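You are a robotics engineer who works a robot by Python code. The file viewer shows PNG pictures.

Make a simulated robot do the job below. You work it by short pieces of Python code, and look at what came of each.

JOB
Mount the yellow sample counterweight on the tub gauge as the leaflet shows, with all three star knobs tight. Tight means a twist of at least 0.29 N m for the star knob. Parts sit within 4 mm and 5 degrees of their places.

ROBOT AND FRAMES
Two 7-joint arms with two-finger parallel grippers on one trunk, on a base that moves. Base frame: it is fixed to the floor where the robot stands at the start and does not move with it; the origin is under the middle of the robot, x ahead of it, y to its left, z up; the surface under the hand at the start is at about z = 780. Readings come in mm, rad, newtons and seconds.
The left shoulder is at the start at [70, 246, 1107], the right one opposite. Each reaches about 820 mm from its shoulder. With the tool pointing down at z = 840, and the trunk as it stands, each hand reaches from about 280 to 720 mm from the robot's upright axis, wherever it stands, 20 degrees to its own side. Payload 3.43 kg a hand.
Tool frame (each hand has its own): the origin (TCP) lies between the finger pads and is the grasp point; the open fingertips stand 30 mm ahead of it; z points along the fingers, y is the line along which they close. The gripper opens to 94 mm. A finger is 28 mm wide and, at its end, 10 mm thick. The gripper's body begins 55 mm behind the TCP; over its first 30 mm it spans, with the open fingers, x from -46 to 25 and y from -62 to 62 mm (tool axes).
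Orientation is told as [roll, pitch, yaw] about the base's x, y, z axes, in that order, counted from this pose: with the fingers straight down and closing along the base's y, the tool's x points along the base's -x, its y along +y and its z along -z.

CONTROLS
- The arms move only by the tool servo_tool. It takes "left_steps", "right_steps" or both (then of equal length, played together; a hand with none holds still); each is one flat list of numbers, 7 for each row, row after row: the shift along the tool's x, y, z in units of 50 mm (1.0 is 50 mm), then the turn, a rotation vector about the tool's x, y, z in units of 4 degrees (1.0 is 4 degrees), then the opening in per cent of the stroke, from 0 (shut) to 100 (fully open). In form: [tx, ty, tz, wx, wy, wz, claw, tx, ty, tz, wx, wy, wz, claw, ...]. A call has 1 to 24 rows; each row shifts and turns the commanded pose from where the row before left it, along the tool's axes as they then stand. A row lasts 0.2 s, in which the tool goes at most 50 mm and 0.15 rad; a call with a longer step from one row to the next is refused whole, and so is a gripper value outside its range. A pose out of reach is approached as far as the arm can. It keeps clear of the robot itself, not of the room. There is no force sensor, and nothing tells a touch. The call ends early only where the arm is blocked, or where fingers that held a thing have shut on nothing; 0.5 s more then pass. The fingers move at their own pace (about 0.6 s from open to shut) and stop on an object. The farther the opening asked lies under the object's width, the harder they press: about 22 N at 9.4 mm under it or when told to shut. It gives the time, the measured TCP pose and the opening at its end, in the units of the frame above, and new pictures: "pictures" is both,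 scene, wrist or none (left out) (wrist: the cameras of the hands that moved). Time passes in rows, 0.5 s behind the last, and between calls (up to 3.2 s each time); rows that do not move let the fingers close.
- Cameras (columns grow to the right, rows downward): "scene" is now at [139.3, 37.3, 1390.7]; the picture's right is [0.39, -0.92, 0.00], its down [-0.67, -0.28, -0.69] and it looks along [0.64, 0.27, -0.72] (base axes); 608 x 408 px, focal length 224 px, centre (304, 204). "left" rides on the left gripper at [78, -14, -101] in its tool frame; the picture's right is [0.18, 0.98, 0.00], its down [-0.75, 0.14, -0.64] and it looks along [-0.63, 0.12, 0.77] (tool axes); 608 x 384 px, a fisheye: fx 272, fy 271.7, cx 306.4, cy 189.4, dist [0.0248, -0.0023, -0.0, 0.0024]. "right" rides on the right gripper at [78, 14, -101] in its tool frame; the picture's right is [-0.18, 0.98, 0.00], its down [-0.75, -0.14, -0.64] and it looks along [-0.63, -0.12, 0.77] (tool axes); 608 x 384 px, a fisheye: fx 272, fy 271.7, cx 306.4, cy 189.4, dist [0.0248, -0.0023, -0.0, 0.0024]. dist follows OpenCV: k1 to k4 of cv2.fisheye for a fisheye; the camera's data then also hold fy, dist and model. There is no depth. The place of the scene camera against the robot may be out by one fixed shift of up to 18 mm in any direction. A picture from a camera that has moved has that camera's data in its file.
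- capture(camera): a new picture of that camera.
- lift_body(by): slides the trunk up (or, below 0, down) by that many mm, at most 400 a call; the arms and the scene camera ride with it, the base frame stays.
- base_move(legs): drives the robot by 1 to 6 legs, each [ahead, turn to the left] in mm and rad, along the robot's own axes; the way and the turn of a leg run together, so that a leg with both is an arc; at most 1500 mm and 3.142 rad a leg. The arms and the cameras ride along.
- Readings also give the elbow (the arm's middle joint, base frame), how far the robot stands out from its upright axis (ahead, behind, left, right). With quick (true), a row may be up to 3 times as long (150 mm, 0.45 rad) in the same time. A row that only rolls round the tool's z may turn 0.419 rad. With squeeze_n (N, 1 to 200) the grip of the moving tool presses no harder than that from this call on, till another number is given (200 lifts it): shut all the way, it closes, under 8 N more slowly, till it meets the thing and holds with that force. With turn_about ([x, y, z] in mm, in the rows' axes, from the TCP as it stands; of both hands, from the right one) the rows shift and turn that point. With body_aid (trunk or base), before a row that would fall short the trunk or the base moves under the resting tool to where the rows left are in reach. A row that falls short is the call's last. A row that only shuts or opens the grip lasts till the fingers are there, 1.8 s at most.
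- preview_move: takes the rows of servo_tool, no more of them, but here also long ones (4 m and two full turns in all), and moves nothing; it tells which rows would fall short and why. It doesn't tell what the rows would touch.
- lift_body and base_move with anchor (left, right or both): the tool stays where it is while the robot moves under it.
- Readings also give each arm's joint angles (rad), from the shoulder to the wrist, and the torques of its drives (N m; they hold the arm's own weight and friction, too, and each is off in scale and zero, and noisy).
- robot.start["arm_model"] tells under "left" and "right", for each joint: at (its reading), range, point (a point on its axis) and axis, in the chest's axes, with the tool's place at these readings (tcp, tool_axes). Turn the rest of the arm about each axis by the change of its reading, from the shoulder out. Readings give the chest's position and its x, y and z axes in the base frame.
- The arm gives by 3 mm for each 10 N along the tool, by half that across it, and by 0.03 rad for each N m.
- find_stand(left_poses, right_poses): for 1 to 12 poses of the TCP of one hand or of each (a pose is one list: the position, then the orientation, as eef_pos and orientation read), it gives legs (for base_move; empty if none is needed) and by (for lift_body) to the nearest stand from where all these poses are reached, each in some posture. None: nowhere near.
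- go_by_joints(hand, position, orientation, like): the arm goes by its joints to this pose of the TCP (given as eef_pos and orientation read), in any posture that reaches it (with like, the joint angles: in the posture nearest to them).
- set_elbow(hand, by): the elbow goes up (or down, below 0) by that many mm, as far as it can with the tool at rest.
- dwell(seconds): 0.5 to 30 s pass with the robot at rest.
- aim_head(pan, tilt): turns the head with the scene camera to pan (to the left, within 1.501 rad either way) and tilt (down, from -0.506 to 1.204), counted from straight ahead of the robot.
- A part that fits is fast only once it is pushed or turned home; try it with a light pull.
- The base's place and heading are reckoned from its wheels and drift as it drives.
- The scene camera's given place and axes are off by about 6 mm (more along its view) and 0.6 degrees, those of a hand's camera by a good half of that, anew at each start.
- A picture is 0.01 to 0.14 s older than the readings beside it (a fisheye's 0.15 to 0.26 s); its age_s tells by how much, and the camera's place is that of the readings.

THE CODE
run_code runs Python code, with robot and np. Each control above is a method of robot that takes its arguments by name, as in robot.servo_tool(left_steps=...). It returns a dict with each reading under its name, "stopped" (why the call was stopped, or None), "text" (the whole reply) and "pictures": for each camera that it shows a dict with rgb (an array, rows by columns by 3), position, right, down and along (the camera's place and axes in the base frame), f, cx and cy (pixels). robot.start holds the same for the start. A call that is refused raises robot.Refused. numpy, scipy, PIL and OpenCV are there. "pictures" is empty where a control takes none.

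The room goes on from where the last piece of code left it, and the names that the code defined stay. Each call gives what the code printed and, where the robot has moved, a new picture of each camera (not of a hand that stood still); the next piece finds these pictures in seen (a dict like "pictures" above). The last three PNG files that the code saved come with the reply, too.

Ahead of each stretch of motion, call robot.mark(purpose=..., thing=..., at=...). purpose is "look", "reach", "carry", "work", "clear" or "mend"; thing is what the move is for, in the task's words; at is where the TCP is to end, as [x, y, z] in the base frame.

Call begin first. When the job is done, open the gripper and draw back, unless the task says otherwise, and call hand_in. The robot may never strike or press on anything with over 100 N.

Request:
begin()

```text
The code runs in /workdir/runs/start0.
time_s: 0.0
left_eef_pos: [464.0, 359.2, 1140.9]
left_orientation: [-0.001, -0.002, -0.001]
left_finger_gap: 93.9
left_joint angles: [2.951, -0.028, -0.337, 1.653, 0.555, -1.573, 0.115]
left_joint torques: [9.82, -2.55, -0.43, -7.89, 0.01, -0.01, 0.05]
left_elbow: [153.0, 246.6, 1386.7]
right_eef_pos: [484.8, -66.7, 1138.4]
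right_orientation: [0.0, 0.001, -0.003]
right_finger_gap: 94.0
right_joint angles: [2.456, 0.33, 1.045, 1.47, 1.806, 1.873, -2.84]
right_joint torques: [13.53, 2.11, 6.35, -5.75, -0.04, -0.04, -0.04]
right_elbow: [256.8, -317.1, 1314.2]
trunk travel left (down, up): [-687.0, 153.0]
robot x, y, heading: [-0.4, -0.2, 0.004]
stands out: [539.0, 272.0, 421.0, 393.0]
chest position: [0.4, 0.9, 1106.2]
chest axes: [[1.0, 0.0, -0.0001], [0.0, 1.0, -0.0001], [0.0001, 0.0001, 1.0]]
head pan, tilt: [0.396, 0.81]
at 0 s; pictures: scene, right, left
```

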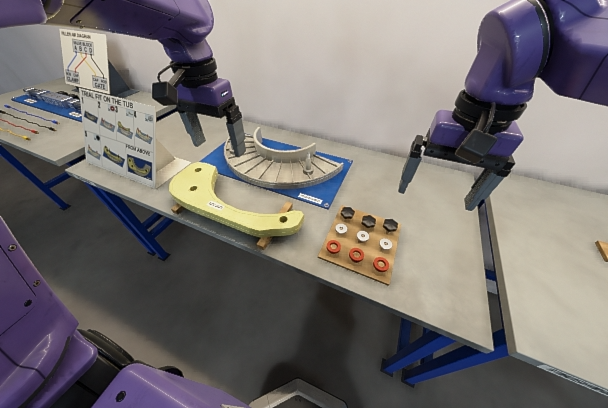

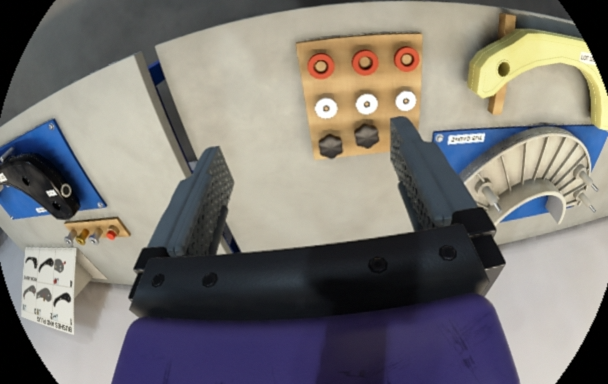

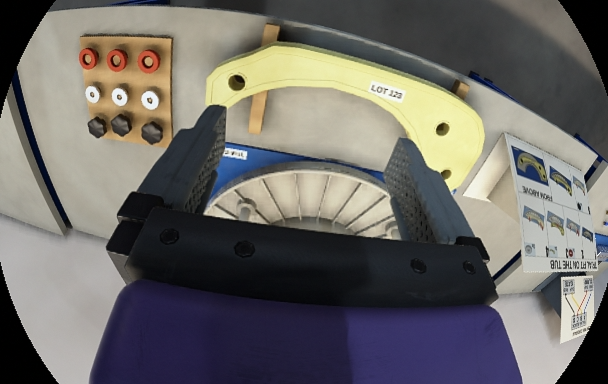

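```python
from PIL import Image
import cv2
print(robot.start.keys())
P=robot.start['pictures']
for k,v in P.items():
    print(k,{a:b for a,b in v.items() if a!='rgb'})
def crop(pic,box,s,name,rot=0):
    im=Image.fromarray(pic['rgb']).crop(box)
    im=im.resize((int(im.width*s),int(im.height*s)),Image.LANCZOS)
    if rot: im=im.rotate(rot,expand=True)
    im.save(name)
crop(P['scene'],(60,70,200,200),7,'a.png')
crop(P['left'],(470,120,608,290),6,'b.png',180)
crop(P['scene'],(150,110,420,300),4,'c.png')
print(robot.start['arm_model'])
```

```text
dict_keys(['stopped', 'text', 'time_s', 'left_eef_pos', 'left_orientation', 'left_finger_gap', 'left_joint angles', 'left_joint torques', 'left_elbow', 'right_eef_pos', 'right_orientation', 'right_finger_gap', 'right_joint angles', 'right_joint torques', 'right_elbow', 'trunk travel left (down, up)', 'robot x, y, heading', 'stands out', 'chest position', 'chest axes', 'head pan, tilt', 'pictures', 'arm_model'])
scene {'position': array([ 139.3,   37.3, 1390.7]), 'right': array([ 0.3855, -0.9227,  0.    ]), 'down': array([-0.6688, -0.2794, -0.6889]), 'along': array([ 0.6357,  0.2656, -0.7248]), 'f': 223.5, 'cx': 304.0, 'cy': 204.0, 'age_s': 0.108}
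right {'position': array([ 407. ,  -51.6, 1236.7]), 'right': array([0.1839, 0.983 , 0.001 ]), 'down': array([ 0.7534, -0.1415,  0.6421]), 'along': array([ 0.6313, -0.1174, -0.7666]), 'f': 272.0, 'cx': 306.4, 'cy': 189.4, 'fy': 271.7, 'dist': array([ 0.0248, -0.0023, -0.    ,  0.0024]), 'model': 'fisheye', 'age_s': 0.174}
left {'position': array([ 387.1,  343.3, 1242.1]), 'right': array([-1.827e-01,  9.831e-01, -9.000e-04]), 'down': array([0.7532, 0.1405, 0.6426]), 'along': array([ 0.6319,  0.1168, -0.7662]), 'f': 272.0, 'cx': 306.4, 'cy': 189.4, 'fy': 271.7, 'dist': array([ 0.0248, -0.0023, -0.    ,  0.0024]), 'model': 'fisheye', 'age_s': 0.198}
{'left': {'at': [2.95188, -0.02775, -0.33598, 1.65248, 0.55554, -1.57254, 0.11572], 'range': [[-1.15192, 2.96706], [-0.40143, 2.56563], [-2.56563, 2.56563], [0.03491, 2.51327], [-2.86234, 2.86234], [-2.86234, 2.86234], [-3.00197, 3.00197]], 'point': [[69.9, 177.0, 0.1], [69.9, 246.2, 0.1], [86.2, 243.8, 85.4], [151.9, 247.9, 279.3], [257.2, 283.3, 281.4], [464.3, 358.6, 224.9], [464.3, 358.6, 169.9]], 'axis': [[0.0, -1.0, -0.0001], [-0.9821, 0.0, 0.1884], [-0.1883, 0.0278, -0.9817], [-0.3189, 0.9437, 0.0879], [-0.9104, -0.3308, 0.2484], [-0.1004, -0.8601, 0.5001], [-0.0005, 0.0, 1.0]], 'slides': [False, False, False, False, False, False, False], 'tcp': [464.4, 358.6, 34.9], 'tool_axes': [[-1.0, 0.0002, -0.0005], [0.0002, 1.0, 0.0], [0.0005, 0.0, -1.0]]}, 'right': {'at': [2.45655, 0.32987, 1.0451, 1.47044, 1.80572, 1.87291, -2.8393], 'range': [[-1.15192, 2.96706], [-0.40143, 2.56563], [-2.56563, 2.56563], [0.03491, 2.51327], [-2.86234, 2.86234], [-2.86234, 2.86234], [-3.00197, 3.00197]], 'point': [[69.9, -177.1, 0.1], [69.9, -246.3, 0.1], [121.8, -274.5, 63.7], [259.9, -315.9, 209.2], [342.6, -244.2, 228.3], [484.3, -66.4, 222.3],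 [484.3, -66.4, 167.3]], 'axis': [[0.0, -1.0, -0.0001], [0.7745, 0.0, -0.6326], [0.5985, -0.3239, 0.7327], [-0.5671, 0.4748, 0.6731], [0.623, 0.7817, -0.0265], [-0.2564, 0.8272, -0.5], [0.0006, 0.0003, -1.0]], 'slides': [False, False, False, False, False, False, False], 'tcp': [484.4, -66.3, 32.3], 'tool_axes': [[-1.0, 0.0014, -0.0006], [0.0014, 1.0, 0.0003], [0.0006, 0.0003, -1.0]]}}
at 0 s; pictures: a.png, b.png, c.png
```

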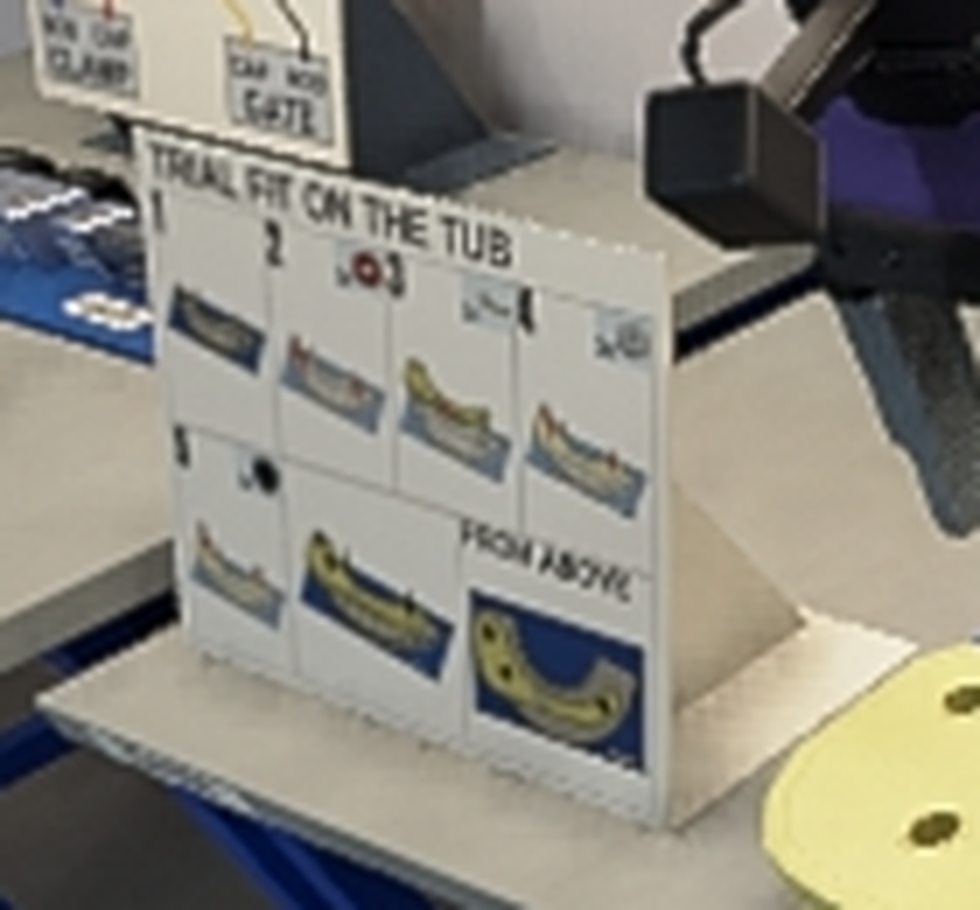

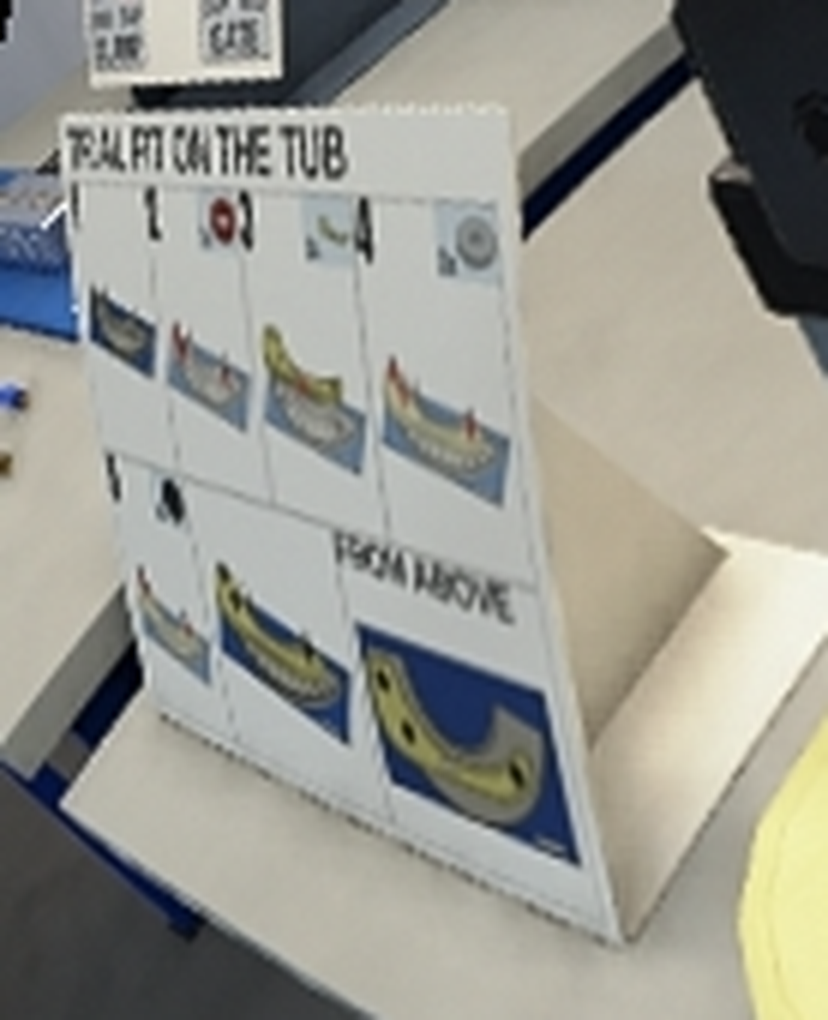

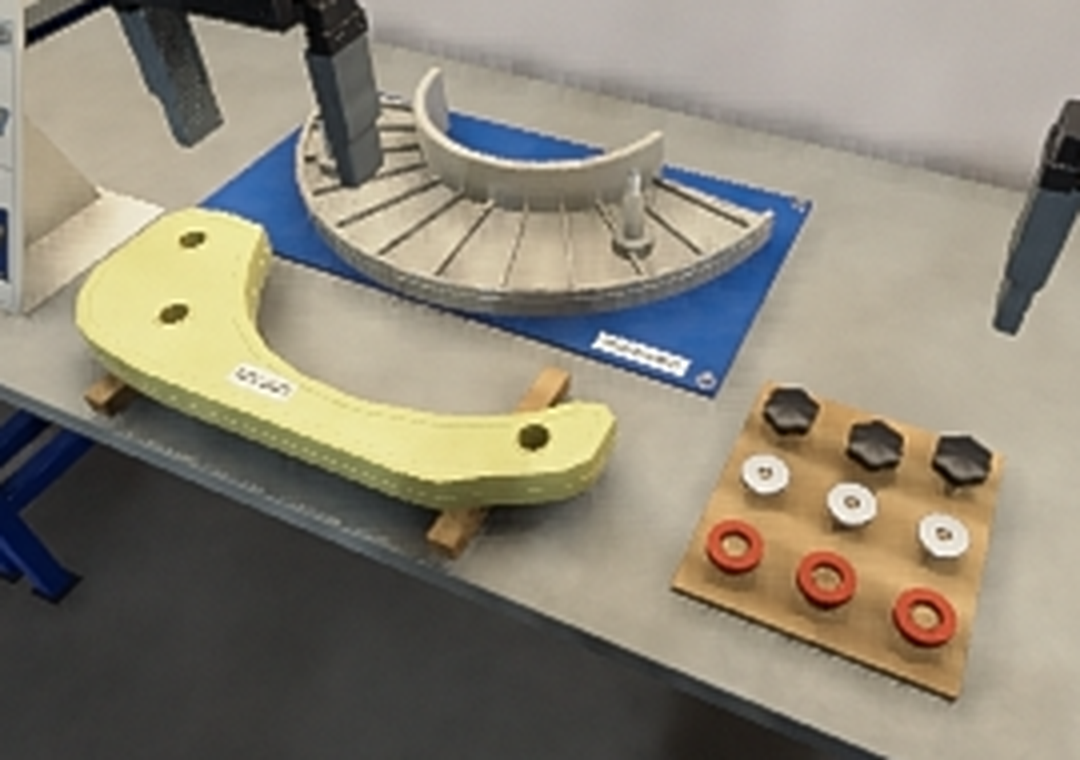

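```python
from scipy.spatial.transform import Rotation as Rot
from PIL import ImageDraw
def camR(p): return np.array([p['right'],p['down'],p['along']])
def proj(p,X):
    X=np.asarray(X,float); Y=(X-p['position'])@camR(p).T
    if p.get('model')=='fisheye':
        r=np.hypot(Y[...,0],Y[...,1]); th=np.arctan2(r,Y[...,2]); k=p['dist']
        td=th*(1+k[0]*th**2+k[1]*th**4+k[2]*th**6+k[3]*th**8)
        s=td/np.maximum(r,1e-9)
        return np.stack([p['cx']+p['f']*s*Y[...,0],p['cy']+p['fy']*s*Y[...,1]],-1)
    return np.stack([p['cx']+p['f']*Y[...,0]/Y[...,2],p['cy']+p['f']*Y[...,1]/Y[...,2]],-1)
def ray(p,uv):
    u,v=uv
    if p.get('model')=='fisheye':
        a=(u-p['cx'])/p['f'];b=(v-p['cy'])/p['fy'];td=np.hypot(a,b);th=td;k=p['dist']
        for i in range(20):
            th=td/(1+k[0]*th**2+k[1]*th**4+k[2]*th**6+k[3]*th**8)
        d=np.array([a/max(td,1e-9)*np.sin(th),b/max(td,1e-9)*np.sin(th),np.cos(th)])
    else:
        d=np.array([(u-p['cx'])/p['f'],(v-p['cy'])/p['f'],1]);d/=np.linalg.norm(d)
    return d@camR(p)
def onz(p,uv,z):
    d=ray(p,uv);o=p['position'];return o+d*(z-o[2])/d[2]
def tri(obs):
    A=np.zeros((3,3));b=np.zeros(3)
    for p,uv in obs:
        d=ray(p,uv);d/=np.linalg.norm(d);M=np.eye(3)-np.outer(d,d);A+=M;b+=M@p['position']
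    X=np.linalg.solve(A,b)
    return X,[np.round(proj(p,X)-uv,1) for p,uv in obs]
def top(p,z,x0,x1,y0,y1,s,name=None,grid=20):
    xs=x1-(np.arange(int((x1-x0)*s))+.5)/s; ys=y1-(np.arange(int((y1-y0)*s))+.5)/s
    X=np.stack([*np.meshgrid(xs,ys,indexing='ij'),np.full((len(xs),len(ys)),z)],-1)
    uv=proj(p,X).astype(np.float32)
    im=Image.fromarray(cv2.remap(p['rgb'],uv[...,0],uv[...,1],cv2.INTER_CUBIC))
    if grid:
        d=ImageDraw.Draw(im,'RGBA')
        for x in np.arange(np.ceil(x0/grid)*grid,x1,grid):
            d.line([(0,(x1-x)*s),(im.width,(x1-x)*s)],fill=(0,255,255,60));d.text((0,(x1-x)*s),str(int(x)),fill=(255,0,255,255))
        for y in np.arange(np.ceil(y0/grid)*grid,y1,grid):
            d.line([((y1-y)*s,0),((y1-y)*s,im.height)],fill=(0,255,255,60));d.text(((y1-y)*s,0),str(int(y)),fill=(255,0,255,255))
    if name: im.save(name)
    return im
np.set_printoptions(precision=2,suppress=True)
top(P['scene'],800,300,850,-100,800,1.3,'a.png',50)
top(P['left'],800,300,850,-100,800,1.3,'b.png',50)
top(P['right'],800,300,850,-100,800,1.3,'c.png',50)
```

```text
at 0 s; pictures: a.png, b.png, c.png
```

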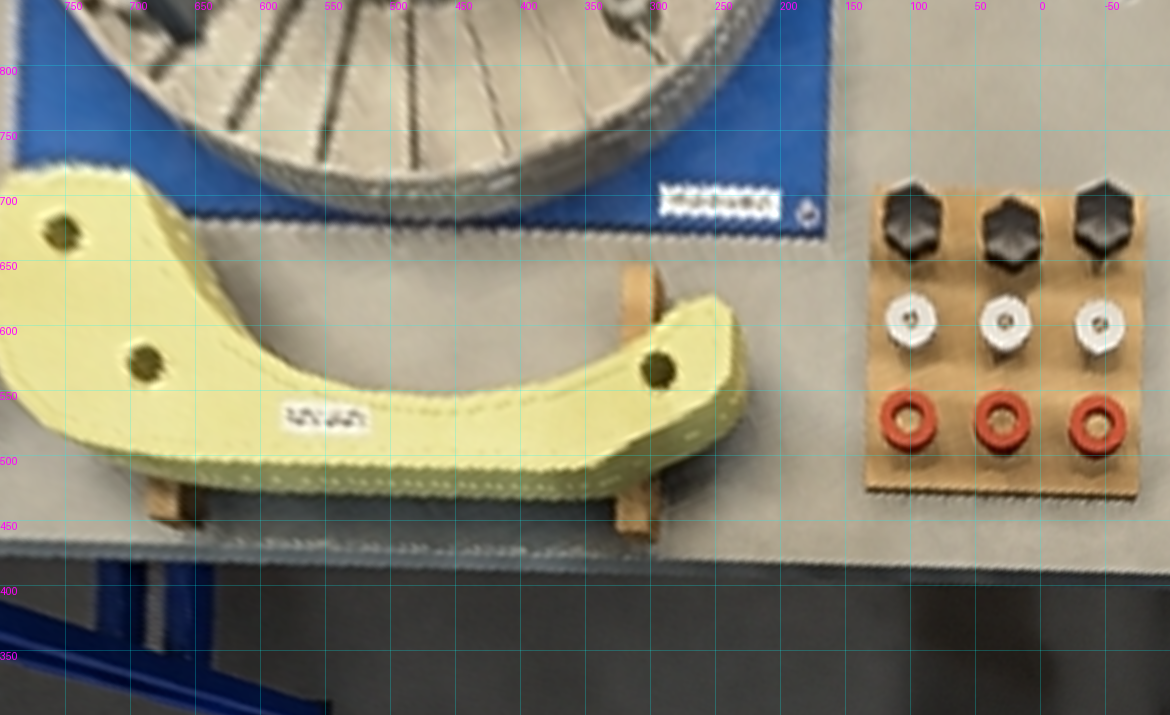

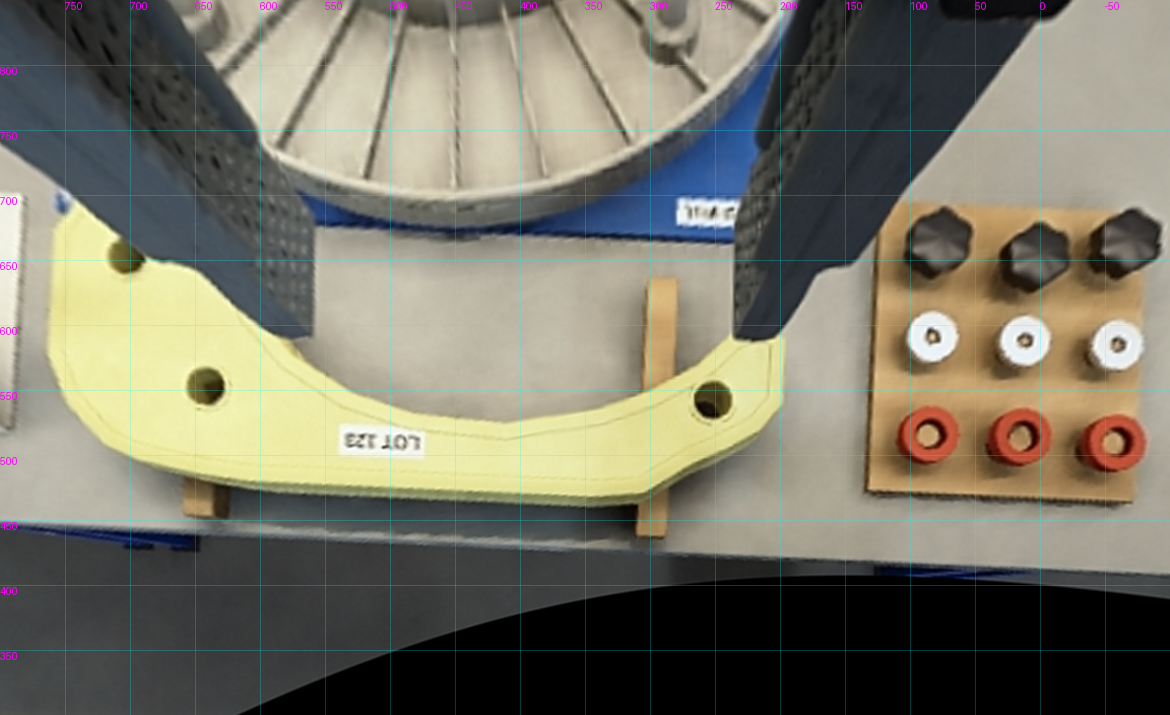

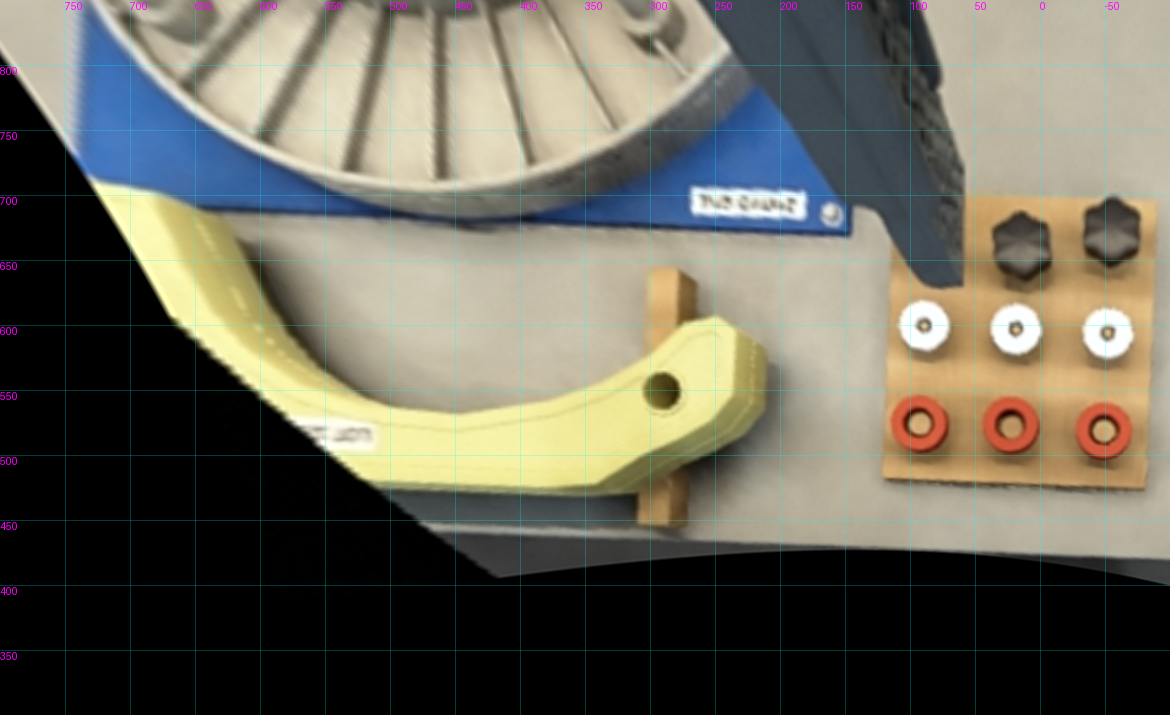

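```python
def zoom(p,box,s,name,step=10,pts=None):
    x0,y0,x1,y1=box
    M=np.array([[s,0,(-x0+.5)*s-.5],[0,s,(-y0+.5)*s-.5]],float)
    a=cv2.warpAffine(p['rgb'],M,(int((x1-x0)*s),int((y1-y0)*s)),flags=cv2.INTER_CUBIC)
    im=Image.fromarray(a);d=ImageDraw.Draw(im,'RGBA')
    for x in range(int(np.ceil(x0/step)*step),int(x1),step):
        X=(x-x0+.5)*s;d.line([(X,0),(X,im.height)],fill=(0,255,255,45));d.text((X+1,0),str(x),fill=(255,0,255,255))
    for y in range(int(np.ceil(y0/step)*step),int(y1),step):
        Y=(y-y0+.5)*s;d.line([(0,Y),(im.width,Y)],fill=(0,255,255,45));d.text((0,Y+1),str(y),fill=(255,0,255,255))
    if pts is not None:
        for u,v in np.reshape(pts,(-1,2)):
            X=(u-x0+.5)*s;Y=(v-y0+.5)*s;d.ellipse([X-1.3,Y-1.3,X+1.3,Y+1.3],fill=(0,255,0,255))
    if name: im.save(name)
    return im
zoom(P['right'],(420,110,608,240),6,'a.png')
zoom(P['left'],(190,130,470,250),4.5,'b.png')
zoom(P['scene'],(195,115,360,215),7,'c.png')
```

```text
at 0 s; pictures: a.png, b.png, c.png
```

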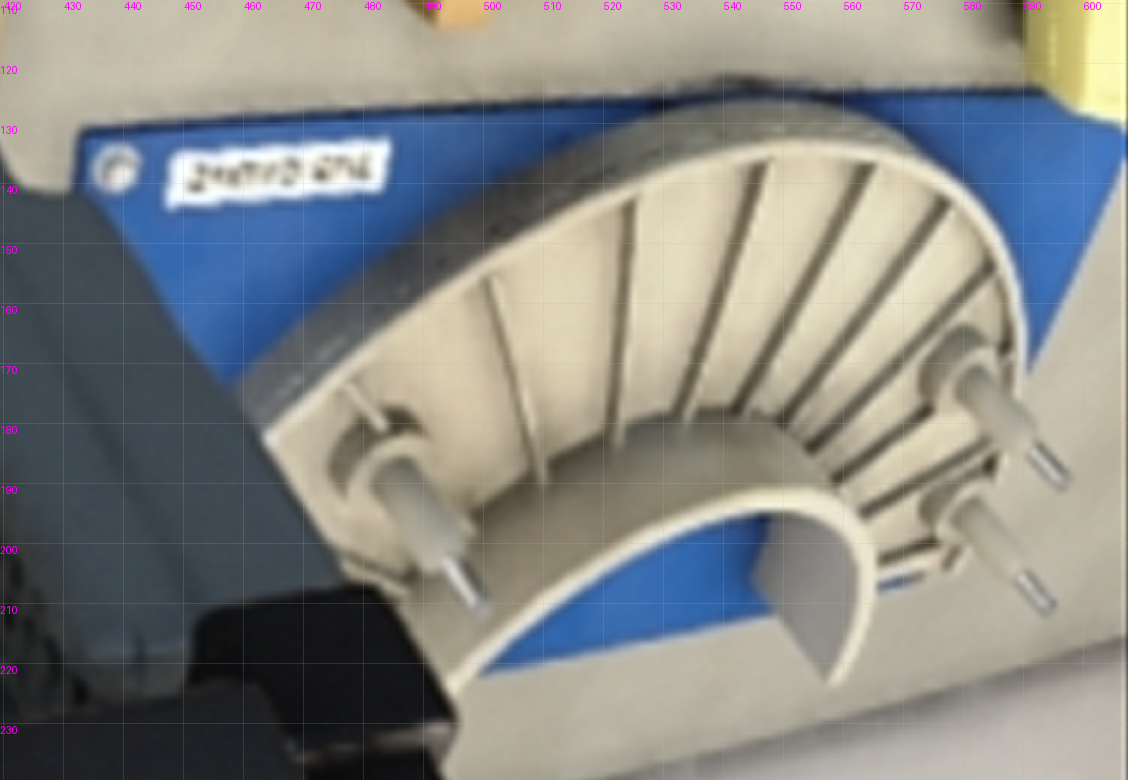

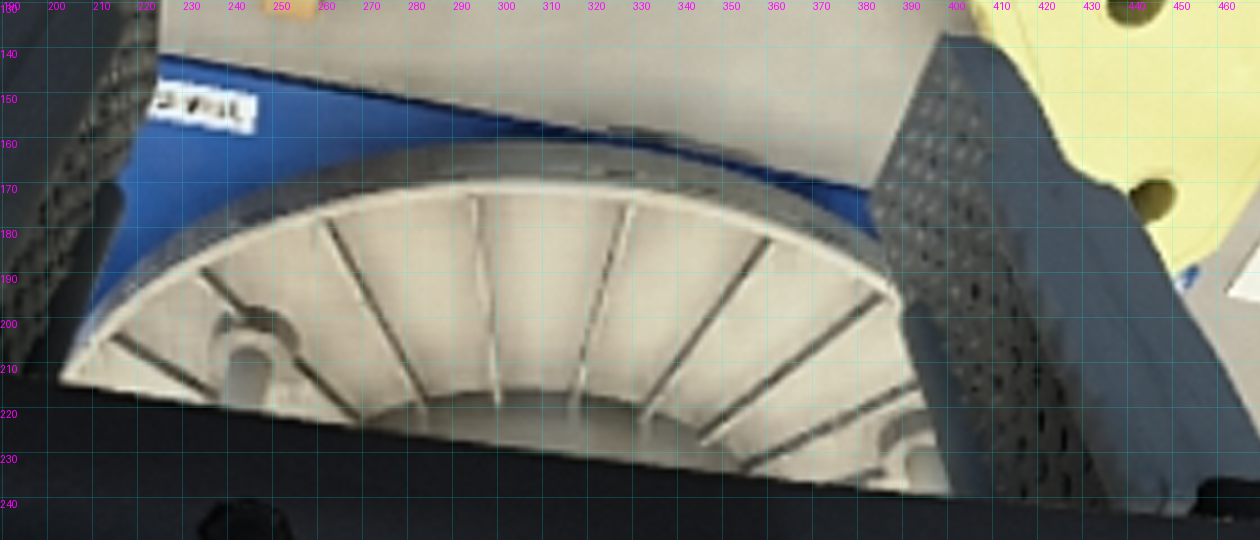

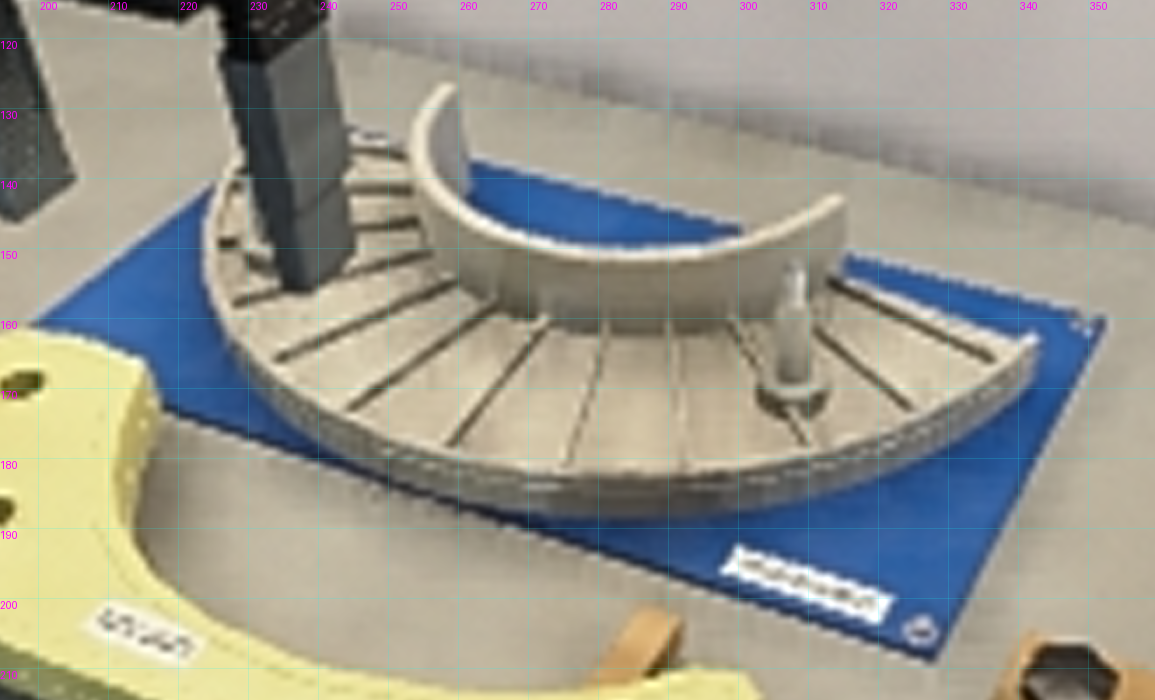

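```python
zoom(P['right'],(285,20,435,170),7,'a.png')
zoom(P['left'],(65,25,190,155),8,'b.png')
zoom(P['scene'],(310,195,410,295),10,'c.png')
```

```text
at 0 s; pictures: a.png, b.png, c.png
```

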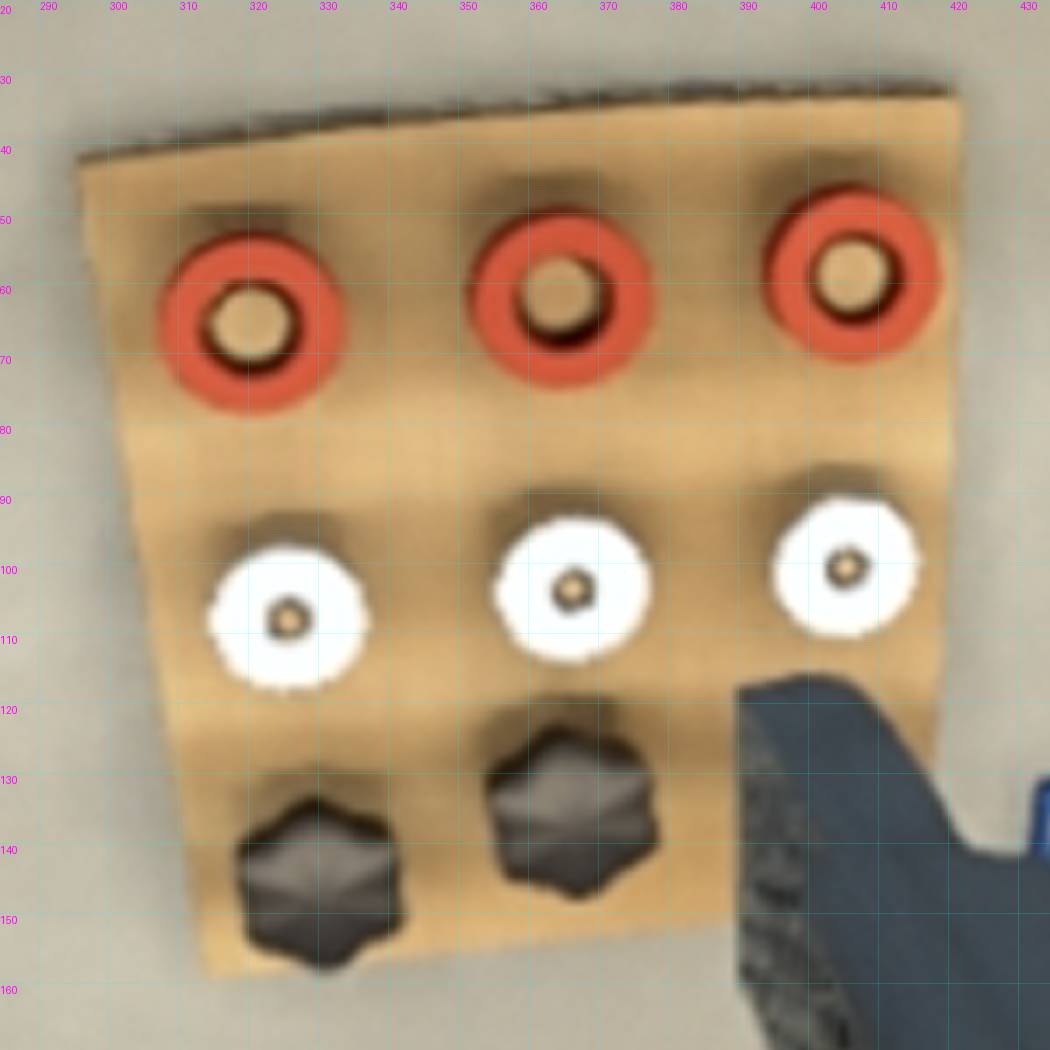

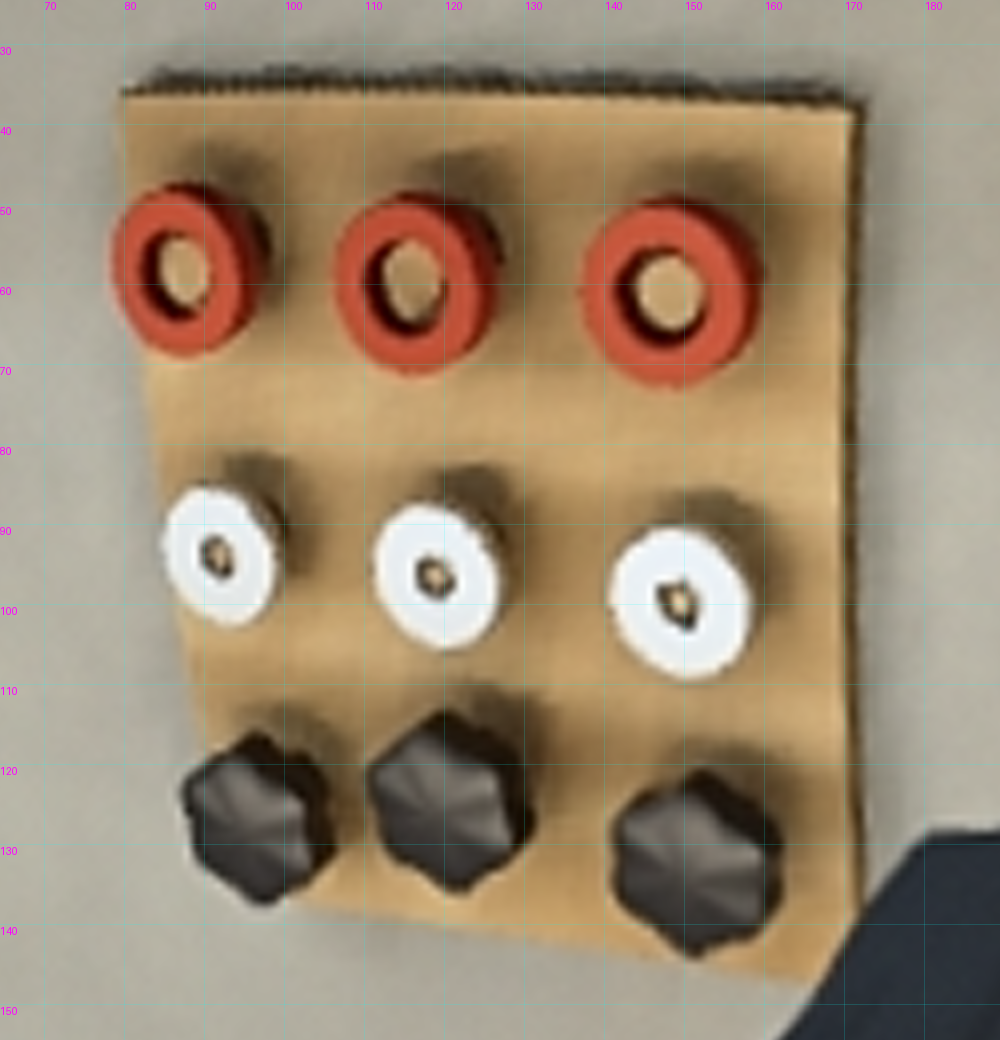

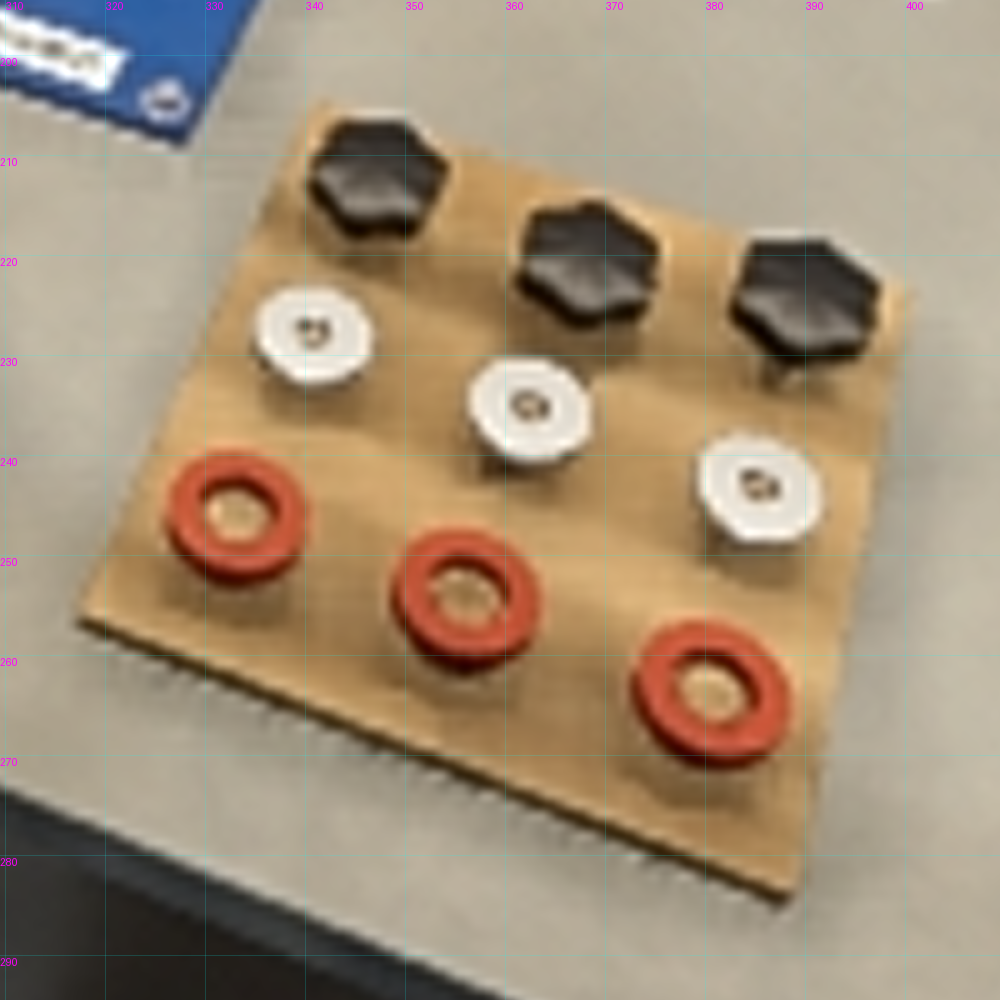

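```python
S0,R0,L0=P['scene'],P['right'],P['left']
F={'ringR':[(380.2,263.3),(320.1,65.8),(86.4,58.5)],
'ringM':[(355.7,253.5),(364.7,62.2),(114.7,60.2)],
'ringL':[(332.9,245.4),(406.5,58.7),(146.8,61.2)],
'wR':[(385,242.6),(325.3,107.6),(91.2,93.6)],
'wM':[(362,234.8),(366.3,103.3),(118.6,96.2)],
'wL':[(340.4,227.3),(405.4,100.2),(149,99.6)],
'kR':[(389.8,223.3),(329.8,146.3),(95,127.3)],
'kM':[(368,219.6),(366,136.2),(119.3,125.2)],
'kL':[(347,211),None,(150.3,132.8)],
'trayNR':[(388,283.3),(295.3,42.8),(79.2,36.2)],
'trayNL':[(317,255.5),(421,33),(170.5,38.3)],
'trayFL':[(341,204.3),None,None],
'blueNR':[(327.7,208.3),(432.7,131),None],
'p1base':[(307,168.7),(484.5,189.5),(244.8,210)],
'p1tip':[(307.8,151.7),(499.3,210.7),None],
}
for k,v in F.items():
    o=[(p,uv) for p,uv in zip((S0,R0,L0),v) if uv]
    if len(o)>1: print(k,*tri(o), tri(o[1:])[0] if len(o)==3 else '')
zoom(P['right'],(460,0,608,135),7,'a.png')
zoom(P['left'],(195,15,500,200),4,'b.png')
zoom(P['scene'],(160,150,315,255),7,'c.png')
```

```text
ringR [509.93 -45.21 817.05] [array([1.6, 1.2]), array([ 2.6, -2.8]), array([-0. ,  2.9])] [510.44 -49.95 811.56]
ringM [514.26  24.7  817.23] [array([1.9, 1.3]), array([ 3.2, -2.7]), array([0.3, 2.9])] [514.94  19.81 811.75]
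ringL [515.78  93.61 816.  ] [array([2.1, 1.4]), array([ 3.6, -2.5]), array([0.7, 2.9])] [516.55  88.79 810.42]
wR [582.05 -47.2  818.58] [array([1.5, 1.8]), array([ 3.2, -2.1]), array([-0.5,  3.2])] [583.5  -53.05 810.56]
wM [585.83  21.93 816.48] [array([1.8, 1.7]), array([ 3.6, -2. ]), array([-0. ,  3.1])] [587.33  16.42 809.  ]
wL [589.13  91.1  815.47] [array([2.2, 1.8]), array([ 4. , -1.9]), array([0.4, 3. ])] [590.82  85.65 808.05]
kR [653.68 -49.36 827.19] [array([1.5, 2.2]), array([ 3.6, -1.2]), array([-0.6,  3.1])] [656.5  -56.13 817.53]
kM [645.27  16.64 824.27] [array([1.9, 2.1]), array([ 4. , -1.4]), array([-0.2,  3.2])] [647.86  10.36 815.14]
kL [642.87  96.79 839.59] [array([-0.7,  1. ]), array([-0.9,  1.9])] 
trayNR [470.24 -77.1  796.34] [array([1.3, 1.2]), array([ 2.1, -2.9]), array([-0.2,  3.1])] [470.18 -81.79 790.42]
trayNL [479.24 129.32 792.16] [array([2.3, 1.3]), array([ 3.5, -2.4]), array([1. , 2.6])] [479.83 124.63 786.69]
blueNR [698.27 170.02 760.39] [array([0.8, 1.8]), array([2.8, 2.4])] 
p1base [813.29 291.34 830.85] [array([3.3, 1.6]), array([ 4. , -1.4]), array([2.2, 2.2])] [819.06 285.19 823.45]
p1tip [869.8  325.36 865.74] [array([0., 2.]), array([1.4, 3.1])]
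at 0 s; pictures: a.png, b.png, c.png
```

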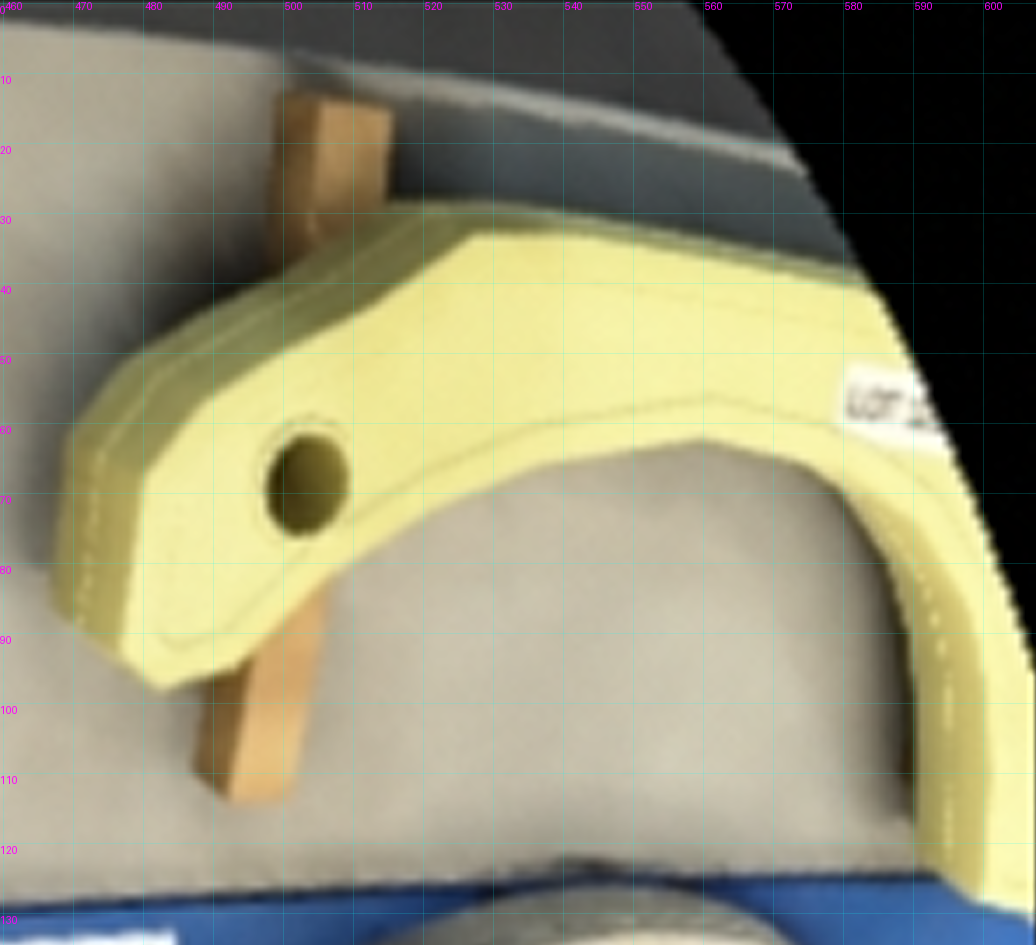

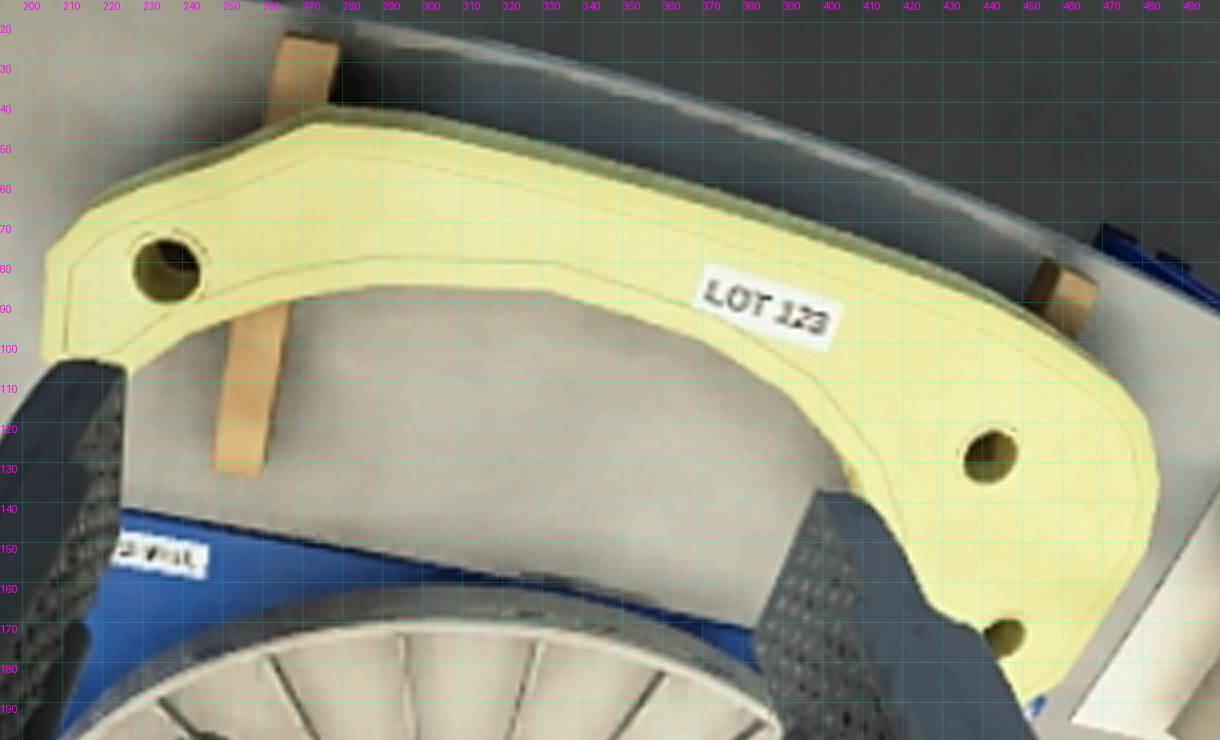

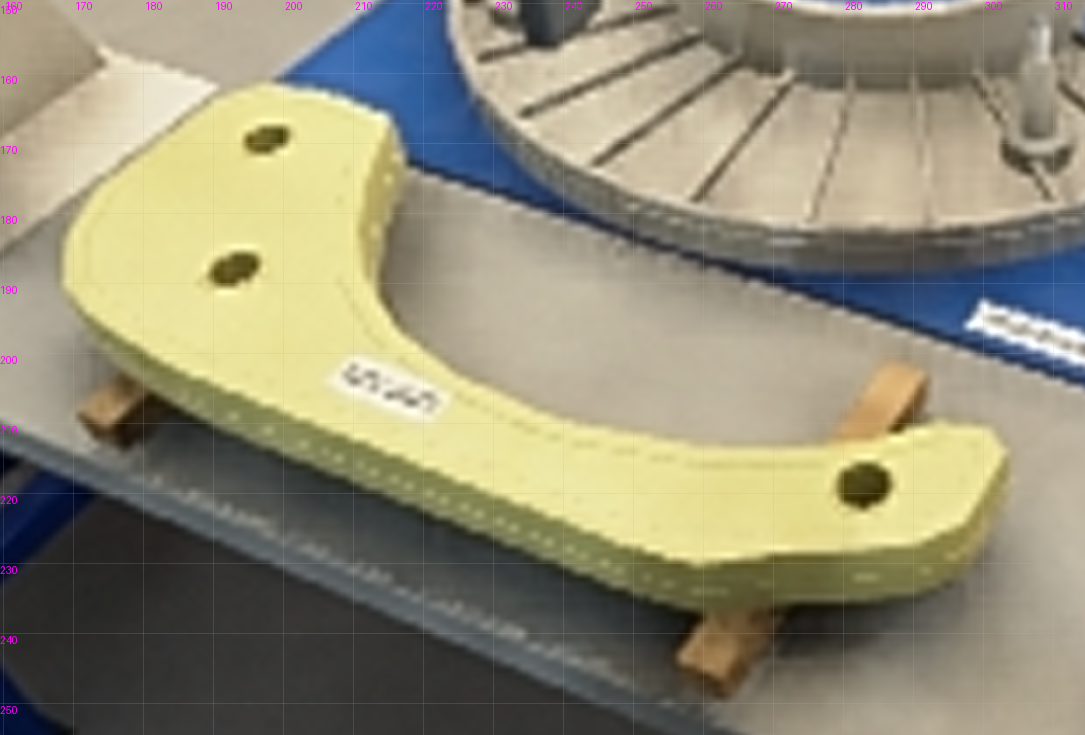

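```python
F.update({'h1':[(282.5,218.7),(503,68.7),(235.8,82)],'h2':[(192.6,187.7),None,(441.8,128.4)],'h3':[(197.6,169),None,(445,174)],
'wc1':[(258.3,230),(526.7,33),(272.5,45.5)],'wc2':[(297.5,224),(488,57),(217,67)],
'barN_R':[(261.7,246),(505,13),(265.6,23)],'barN_L':[(256,243.5),(515.3,15.3),(278.6,25.3)],
'barF_R':[(291.5,203),(492.5,113.7),(248.2,132)],'barF_L':[(286.3,201.2),(501,113),(259.6,133.3)]})
for k in ['h1','h2','h3','wc1','wc2','barN_R','barN_L','barF_R','barF_L']:
    v=F[k];o=[(p,uv) for p,uv in zip((S0,R0,L0),v) if uv]
    print(k,*tri(o), tri(o[1:])[0] if len(o)==3 else '')
for z in (0,100,200,300,400): print(z,onz(S0,(297,379),z),onz(S0,(250,403),z),onz(S0,(345,403),z))
for uv in [(66,170),(250,248),(490,351)]: print('edge',onz(S0,uv,780))
for uv in [(163,258),(388,374),(410,384),(66,208)]: print('foot',onz(S0,uv,0))
zoom(S0,(0,200,608,408),2,'a.png',50)
```

```text
h1 [530.53 263.85 844.33] [array([3. , 1.6]), array([ 4.2, -2.1]), array([2.2, 3.1])] [532.22 258.69 838.28]
h2 [513.76 589.08 885.54] [array([ 2.8, -0.6]), array([ 4.8, -2.5])] 
h3 [582.32 620.   906.66] [array([ 2.2, -0.7]), array([ 3.8, -2.4])] 
wc1 [466.64 313.02 840.28] [array([3.6, 1.3]), array([ 4.1, -2.3]), array([3.2, 2.5])] [468.28 307.6  835.39]
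wc2 [514.94 223.23 846.91] [array([-2.3,  3.4]), array([1.8, 0.9]), array([-4.6,  6.2])] [512.17 226.52 835.45]
barN_R [439.94 293.02 801.2 ] [array([3.2, 1.5]), array([ 4., -2.]), array([2.4, 2.6])] [440.91 288.16 795.24]
barN_L [440.93 313.77 803.5 ] [array([3.1, 1.1]), array([ 3.4, -2.7]), array([2.5, 2.9])] [442.16 309.09 799.25]
barF_R [637.22 283.97 804.69] [array([2.6, 1.5]), array([ 3.5, -1.4]), array([1.7, 2.4])] [639.84 279.36 798.24]
barF_L [636.86 305.13 805.25] [array([2.5, 1.6]), array([ 3.4, -1.4]), array([1.6, 2.7])] [639.3  300.96 798.51]
0 [249.26 120.61   0.  ] [ 84.3  286.47   0.  ] [ 254.59 -121.12    0.  ]
100 [241.35 114.62 100.  ] [ 88.25 268.55 100.  ] [ 246.3  -109.73  100.  ]
200 [233.45 108.63 200.  ] [ 92.21 250.64 200.  ] [238.01 -98.34 200.  ]
300 [225.54 102.64 300.  ] [ 96.16 232.72 300.  ] [229.72 -86.95 300.  ]
400 [217.63  96.65 400.  ] [100.12 214.8  400.  ] [221.43 -75.55 400.  ]
edge [ 461.33 1308.6   780.  ]
edge [430.94 345.01 780.  ]
edge [ 407.16 -318.39  780.  ]
foot [ 499.61 1254.72    0.  ]
foot [ 442.07 -289.78    0.  ]
foot [ 443.5 -394.2    0. ]
foot [ 541.57 2382.7     0.  ]
at 0 s; pictures: a.png
```

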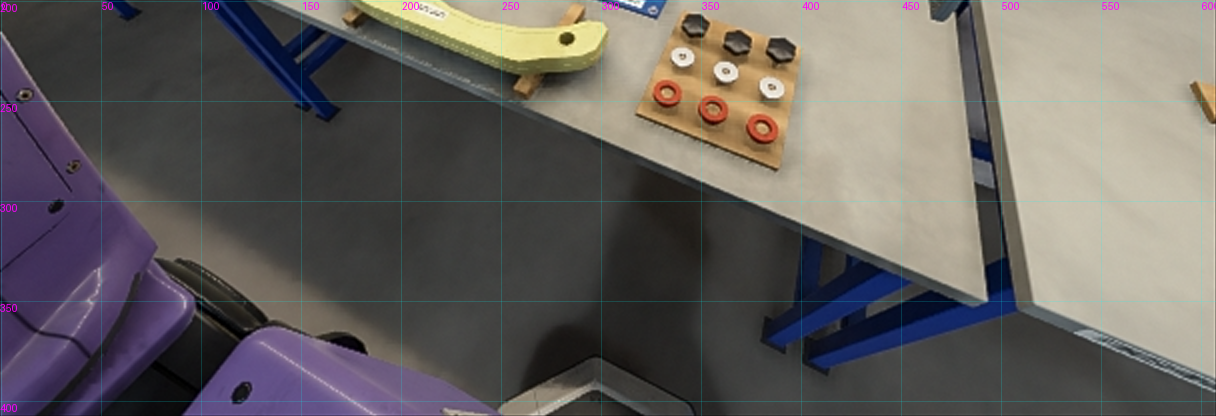

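```python
from scipy.optimize import least_squares
CAL={c:np.zeros(6) for c in ('scene','left','right')}
for c in P: P[c]['cam']=c
def cor(p,e=None):
    if e is None: e=CAL[p['cam']]
    R=camR(p); q=dict(p)
    q['position']=p['position']+e[:3]@R
    R2=Rot.from_rotvec(e[3:]).as_matrix().T@R
    q['right'],q['down'],q['along']=R2
    return q
F['wc2'][0]=None
OBS=[(k,p,np.array(uv)) for k,v in F.items() for p,uv in zip((S0,R0,L0),v) if uv and sum(x is not None for x in v)>1]
def BA(OBS,zpri={},verbose=True):
    names=list(dict.fromkeys(o[0] for o in OBS));cams=list(CAL)
    X0=np.array([tri([(cor(p),uv) for k,p,uv in OBS if k==n])[0] for n in names])
    def res(x):
        E=x[:18].reshape(3,6);X=x[18:].reshape(-1,3);r=[];cache={}
        for k,p,uv in OBS:
            if id(p) not in cache: cache[id(p)]=cor(p,E[cams.index(p['cam'])])
            r+=list((proj(cache[id(p)],X[names.index(k)])-uv)/0.5)
        r+=list(E[0]/[7,7,9,.007,.007,.007])+list(E[1]/[2,2,3,.004,.004,.004])+list(E[2]/[2,2,3,.004,.004,.004])
        for k,(z,s) in zpri.items(): r.append((X[names.index(k)][2]-z)/s)
        return np.array(r)
    s=least_squares(res,np.r_[np.concatenate([CAL[c] for c in cams]),X0.ravel()],loss='soft_l1',f_scale=2,x_scale='jac')
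    E=s.x[:18].reshape(3,6);X=s.x[18:].reshape(-1,3)
    if verbose:
        print('rms',np.sqrt(np.mean(s.fun[:2*len(OBS)]**2))*.5)
        for c,e in zip(cams,E): print(c,e[:3],np.degrees(e[3:]))
        for n,x in zip(names,X): print(n,x)
    return dict(zip(cams,E)),dict(zip(names,X))
E,X=BA(OBS);CAL.update(E)
AM=robot.start['arm_model']
def FK(h,q,full=False):
    m=AM[h];R=np.eye(3);t=np.zeros(3);pts=[]
    for i in range(7):
        a=np.array(m['axis'][i]);a=a/np.linalg.norm(a);p=np.array(m['point'][i])
        pts.append(R@p+t)
        Ri=Rot.from_rotvec(a*(q[i]-m['at'][i])).as_matrix()
        t=t+R@(p-Ri@p);R=R@Ri
    out=(R@np.array(m['tcp'])+t,R@np.array(m['tool_axes']).T)
    return out+(np.array(pts),) if full else out
top(cor(L0),X['h1'][2],420,720,180,760,2,'a.png',20)
top(cor(R0),X['p1base'][2],650,1050,150,800,1.8,'b.png',20)
```

```text
rms 0.1952934609646757
scene [ 7.25  5.75 12.99] [-0.3   0.44  0.5 ]
left [0.24 1.62 2.06] [-0.16  0.13 -0.24]
right [-0.43 -1.21 -3.94] [ 0.1   0.04 -0.06]
ringR [511.72 -49.49 809.51]
ringM [515.83  21.02 810.63]
ringL [517.07  90.35 810.22]
wR [585.59 -52.34 808.49]
wM [588.84  17.85 807.7 ]
wL [591.73  87.6  807.68]
kR [659.39 -55.26 815.27]
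kM [649.94  12.03 813.77]
kL [659.97  85.34 814.16]
trayNR [471.34 -81.52 788.96]
trayNL [480.05 126.06 787.23]
blueNR [674.65 154.3  783.81]
p1base [818.5  288.31 824.09]
p1tip [817.79 288.58 897.33]
h1 [531.64 260.43 840.08]
h2 [536.79 610.66 846.03]
h3 [626.19 665.08 847.36]
wc1 [467.55 308.77 837.64]
wc2 [511.81 228.28 836.91]
barN_R [440.58 289.13 797.87]
barN_L [441.57 309.87 801.37]
barF_R [639.28 281.23 799.51]
barF_L [638.62 302.6  800.13]
at 0 s; pictures: a.png, b.png
```

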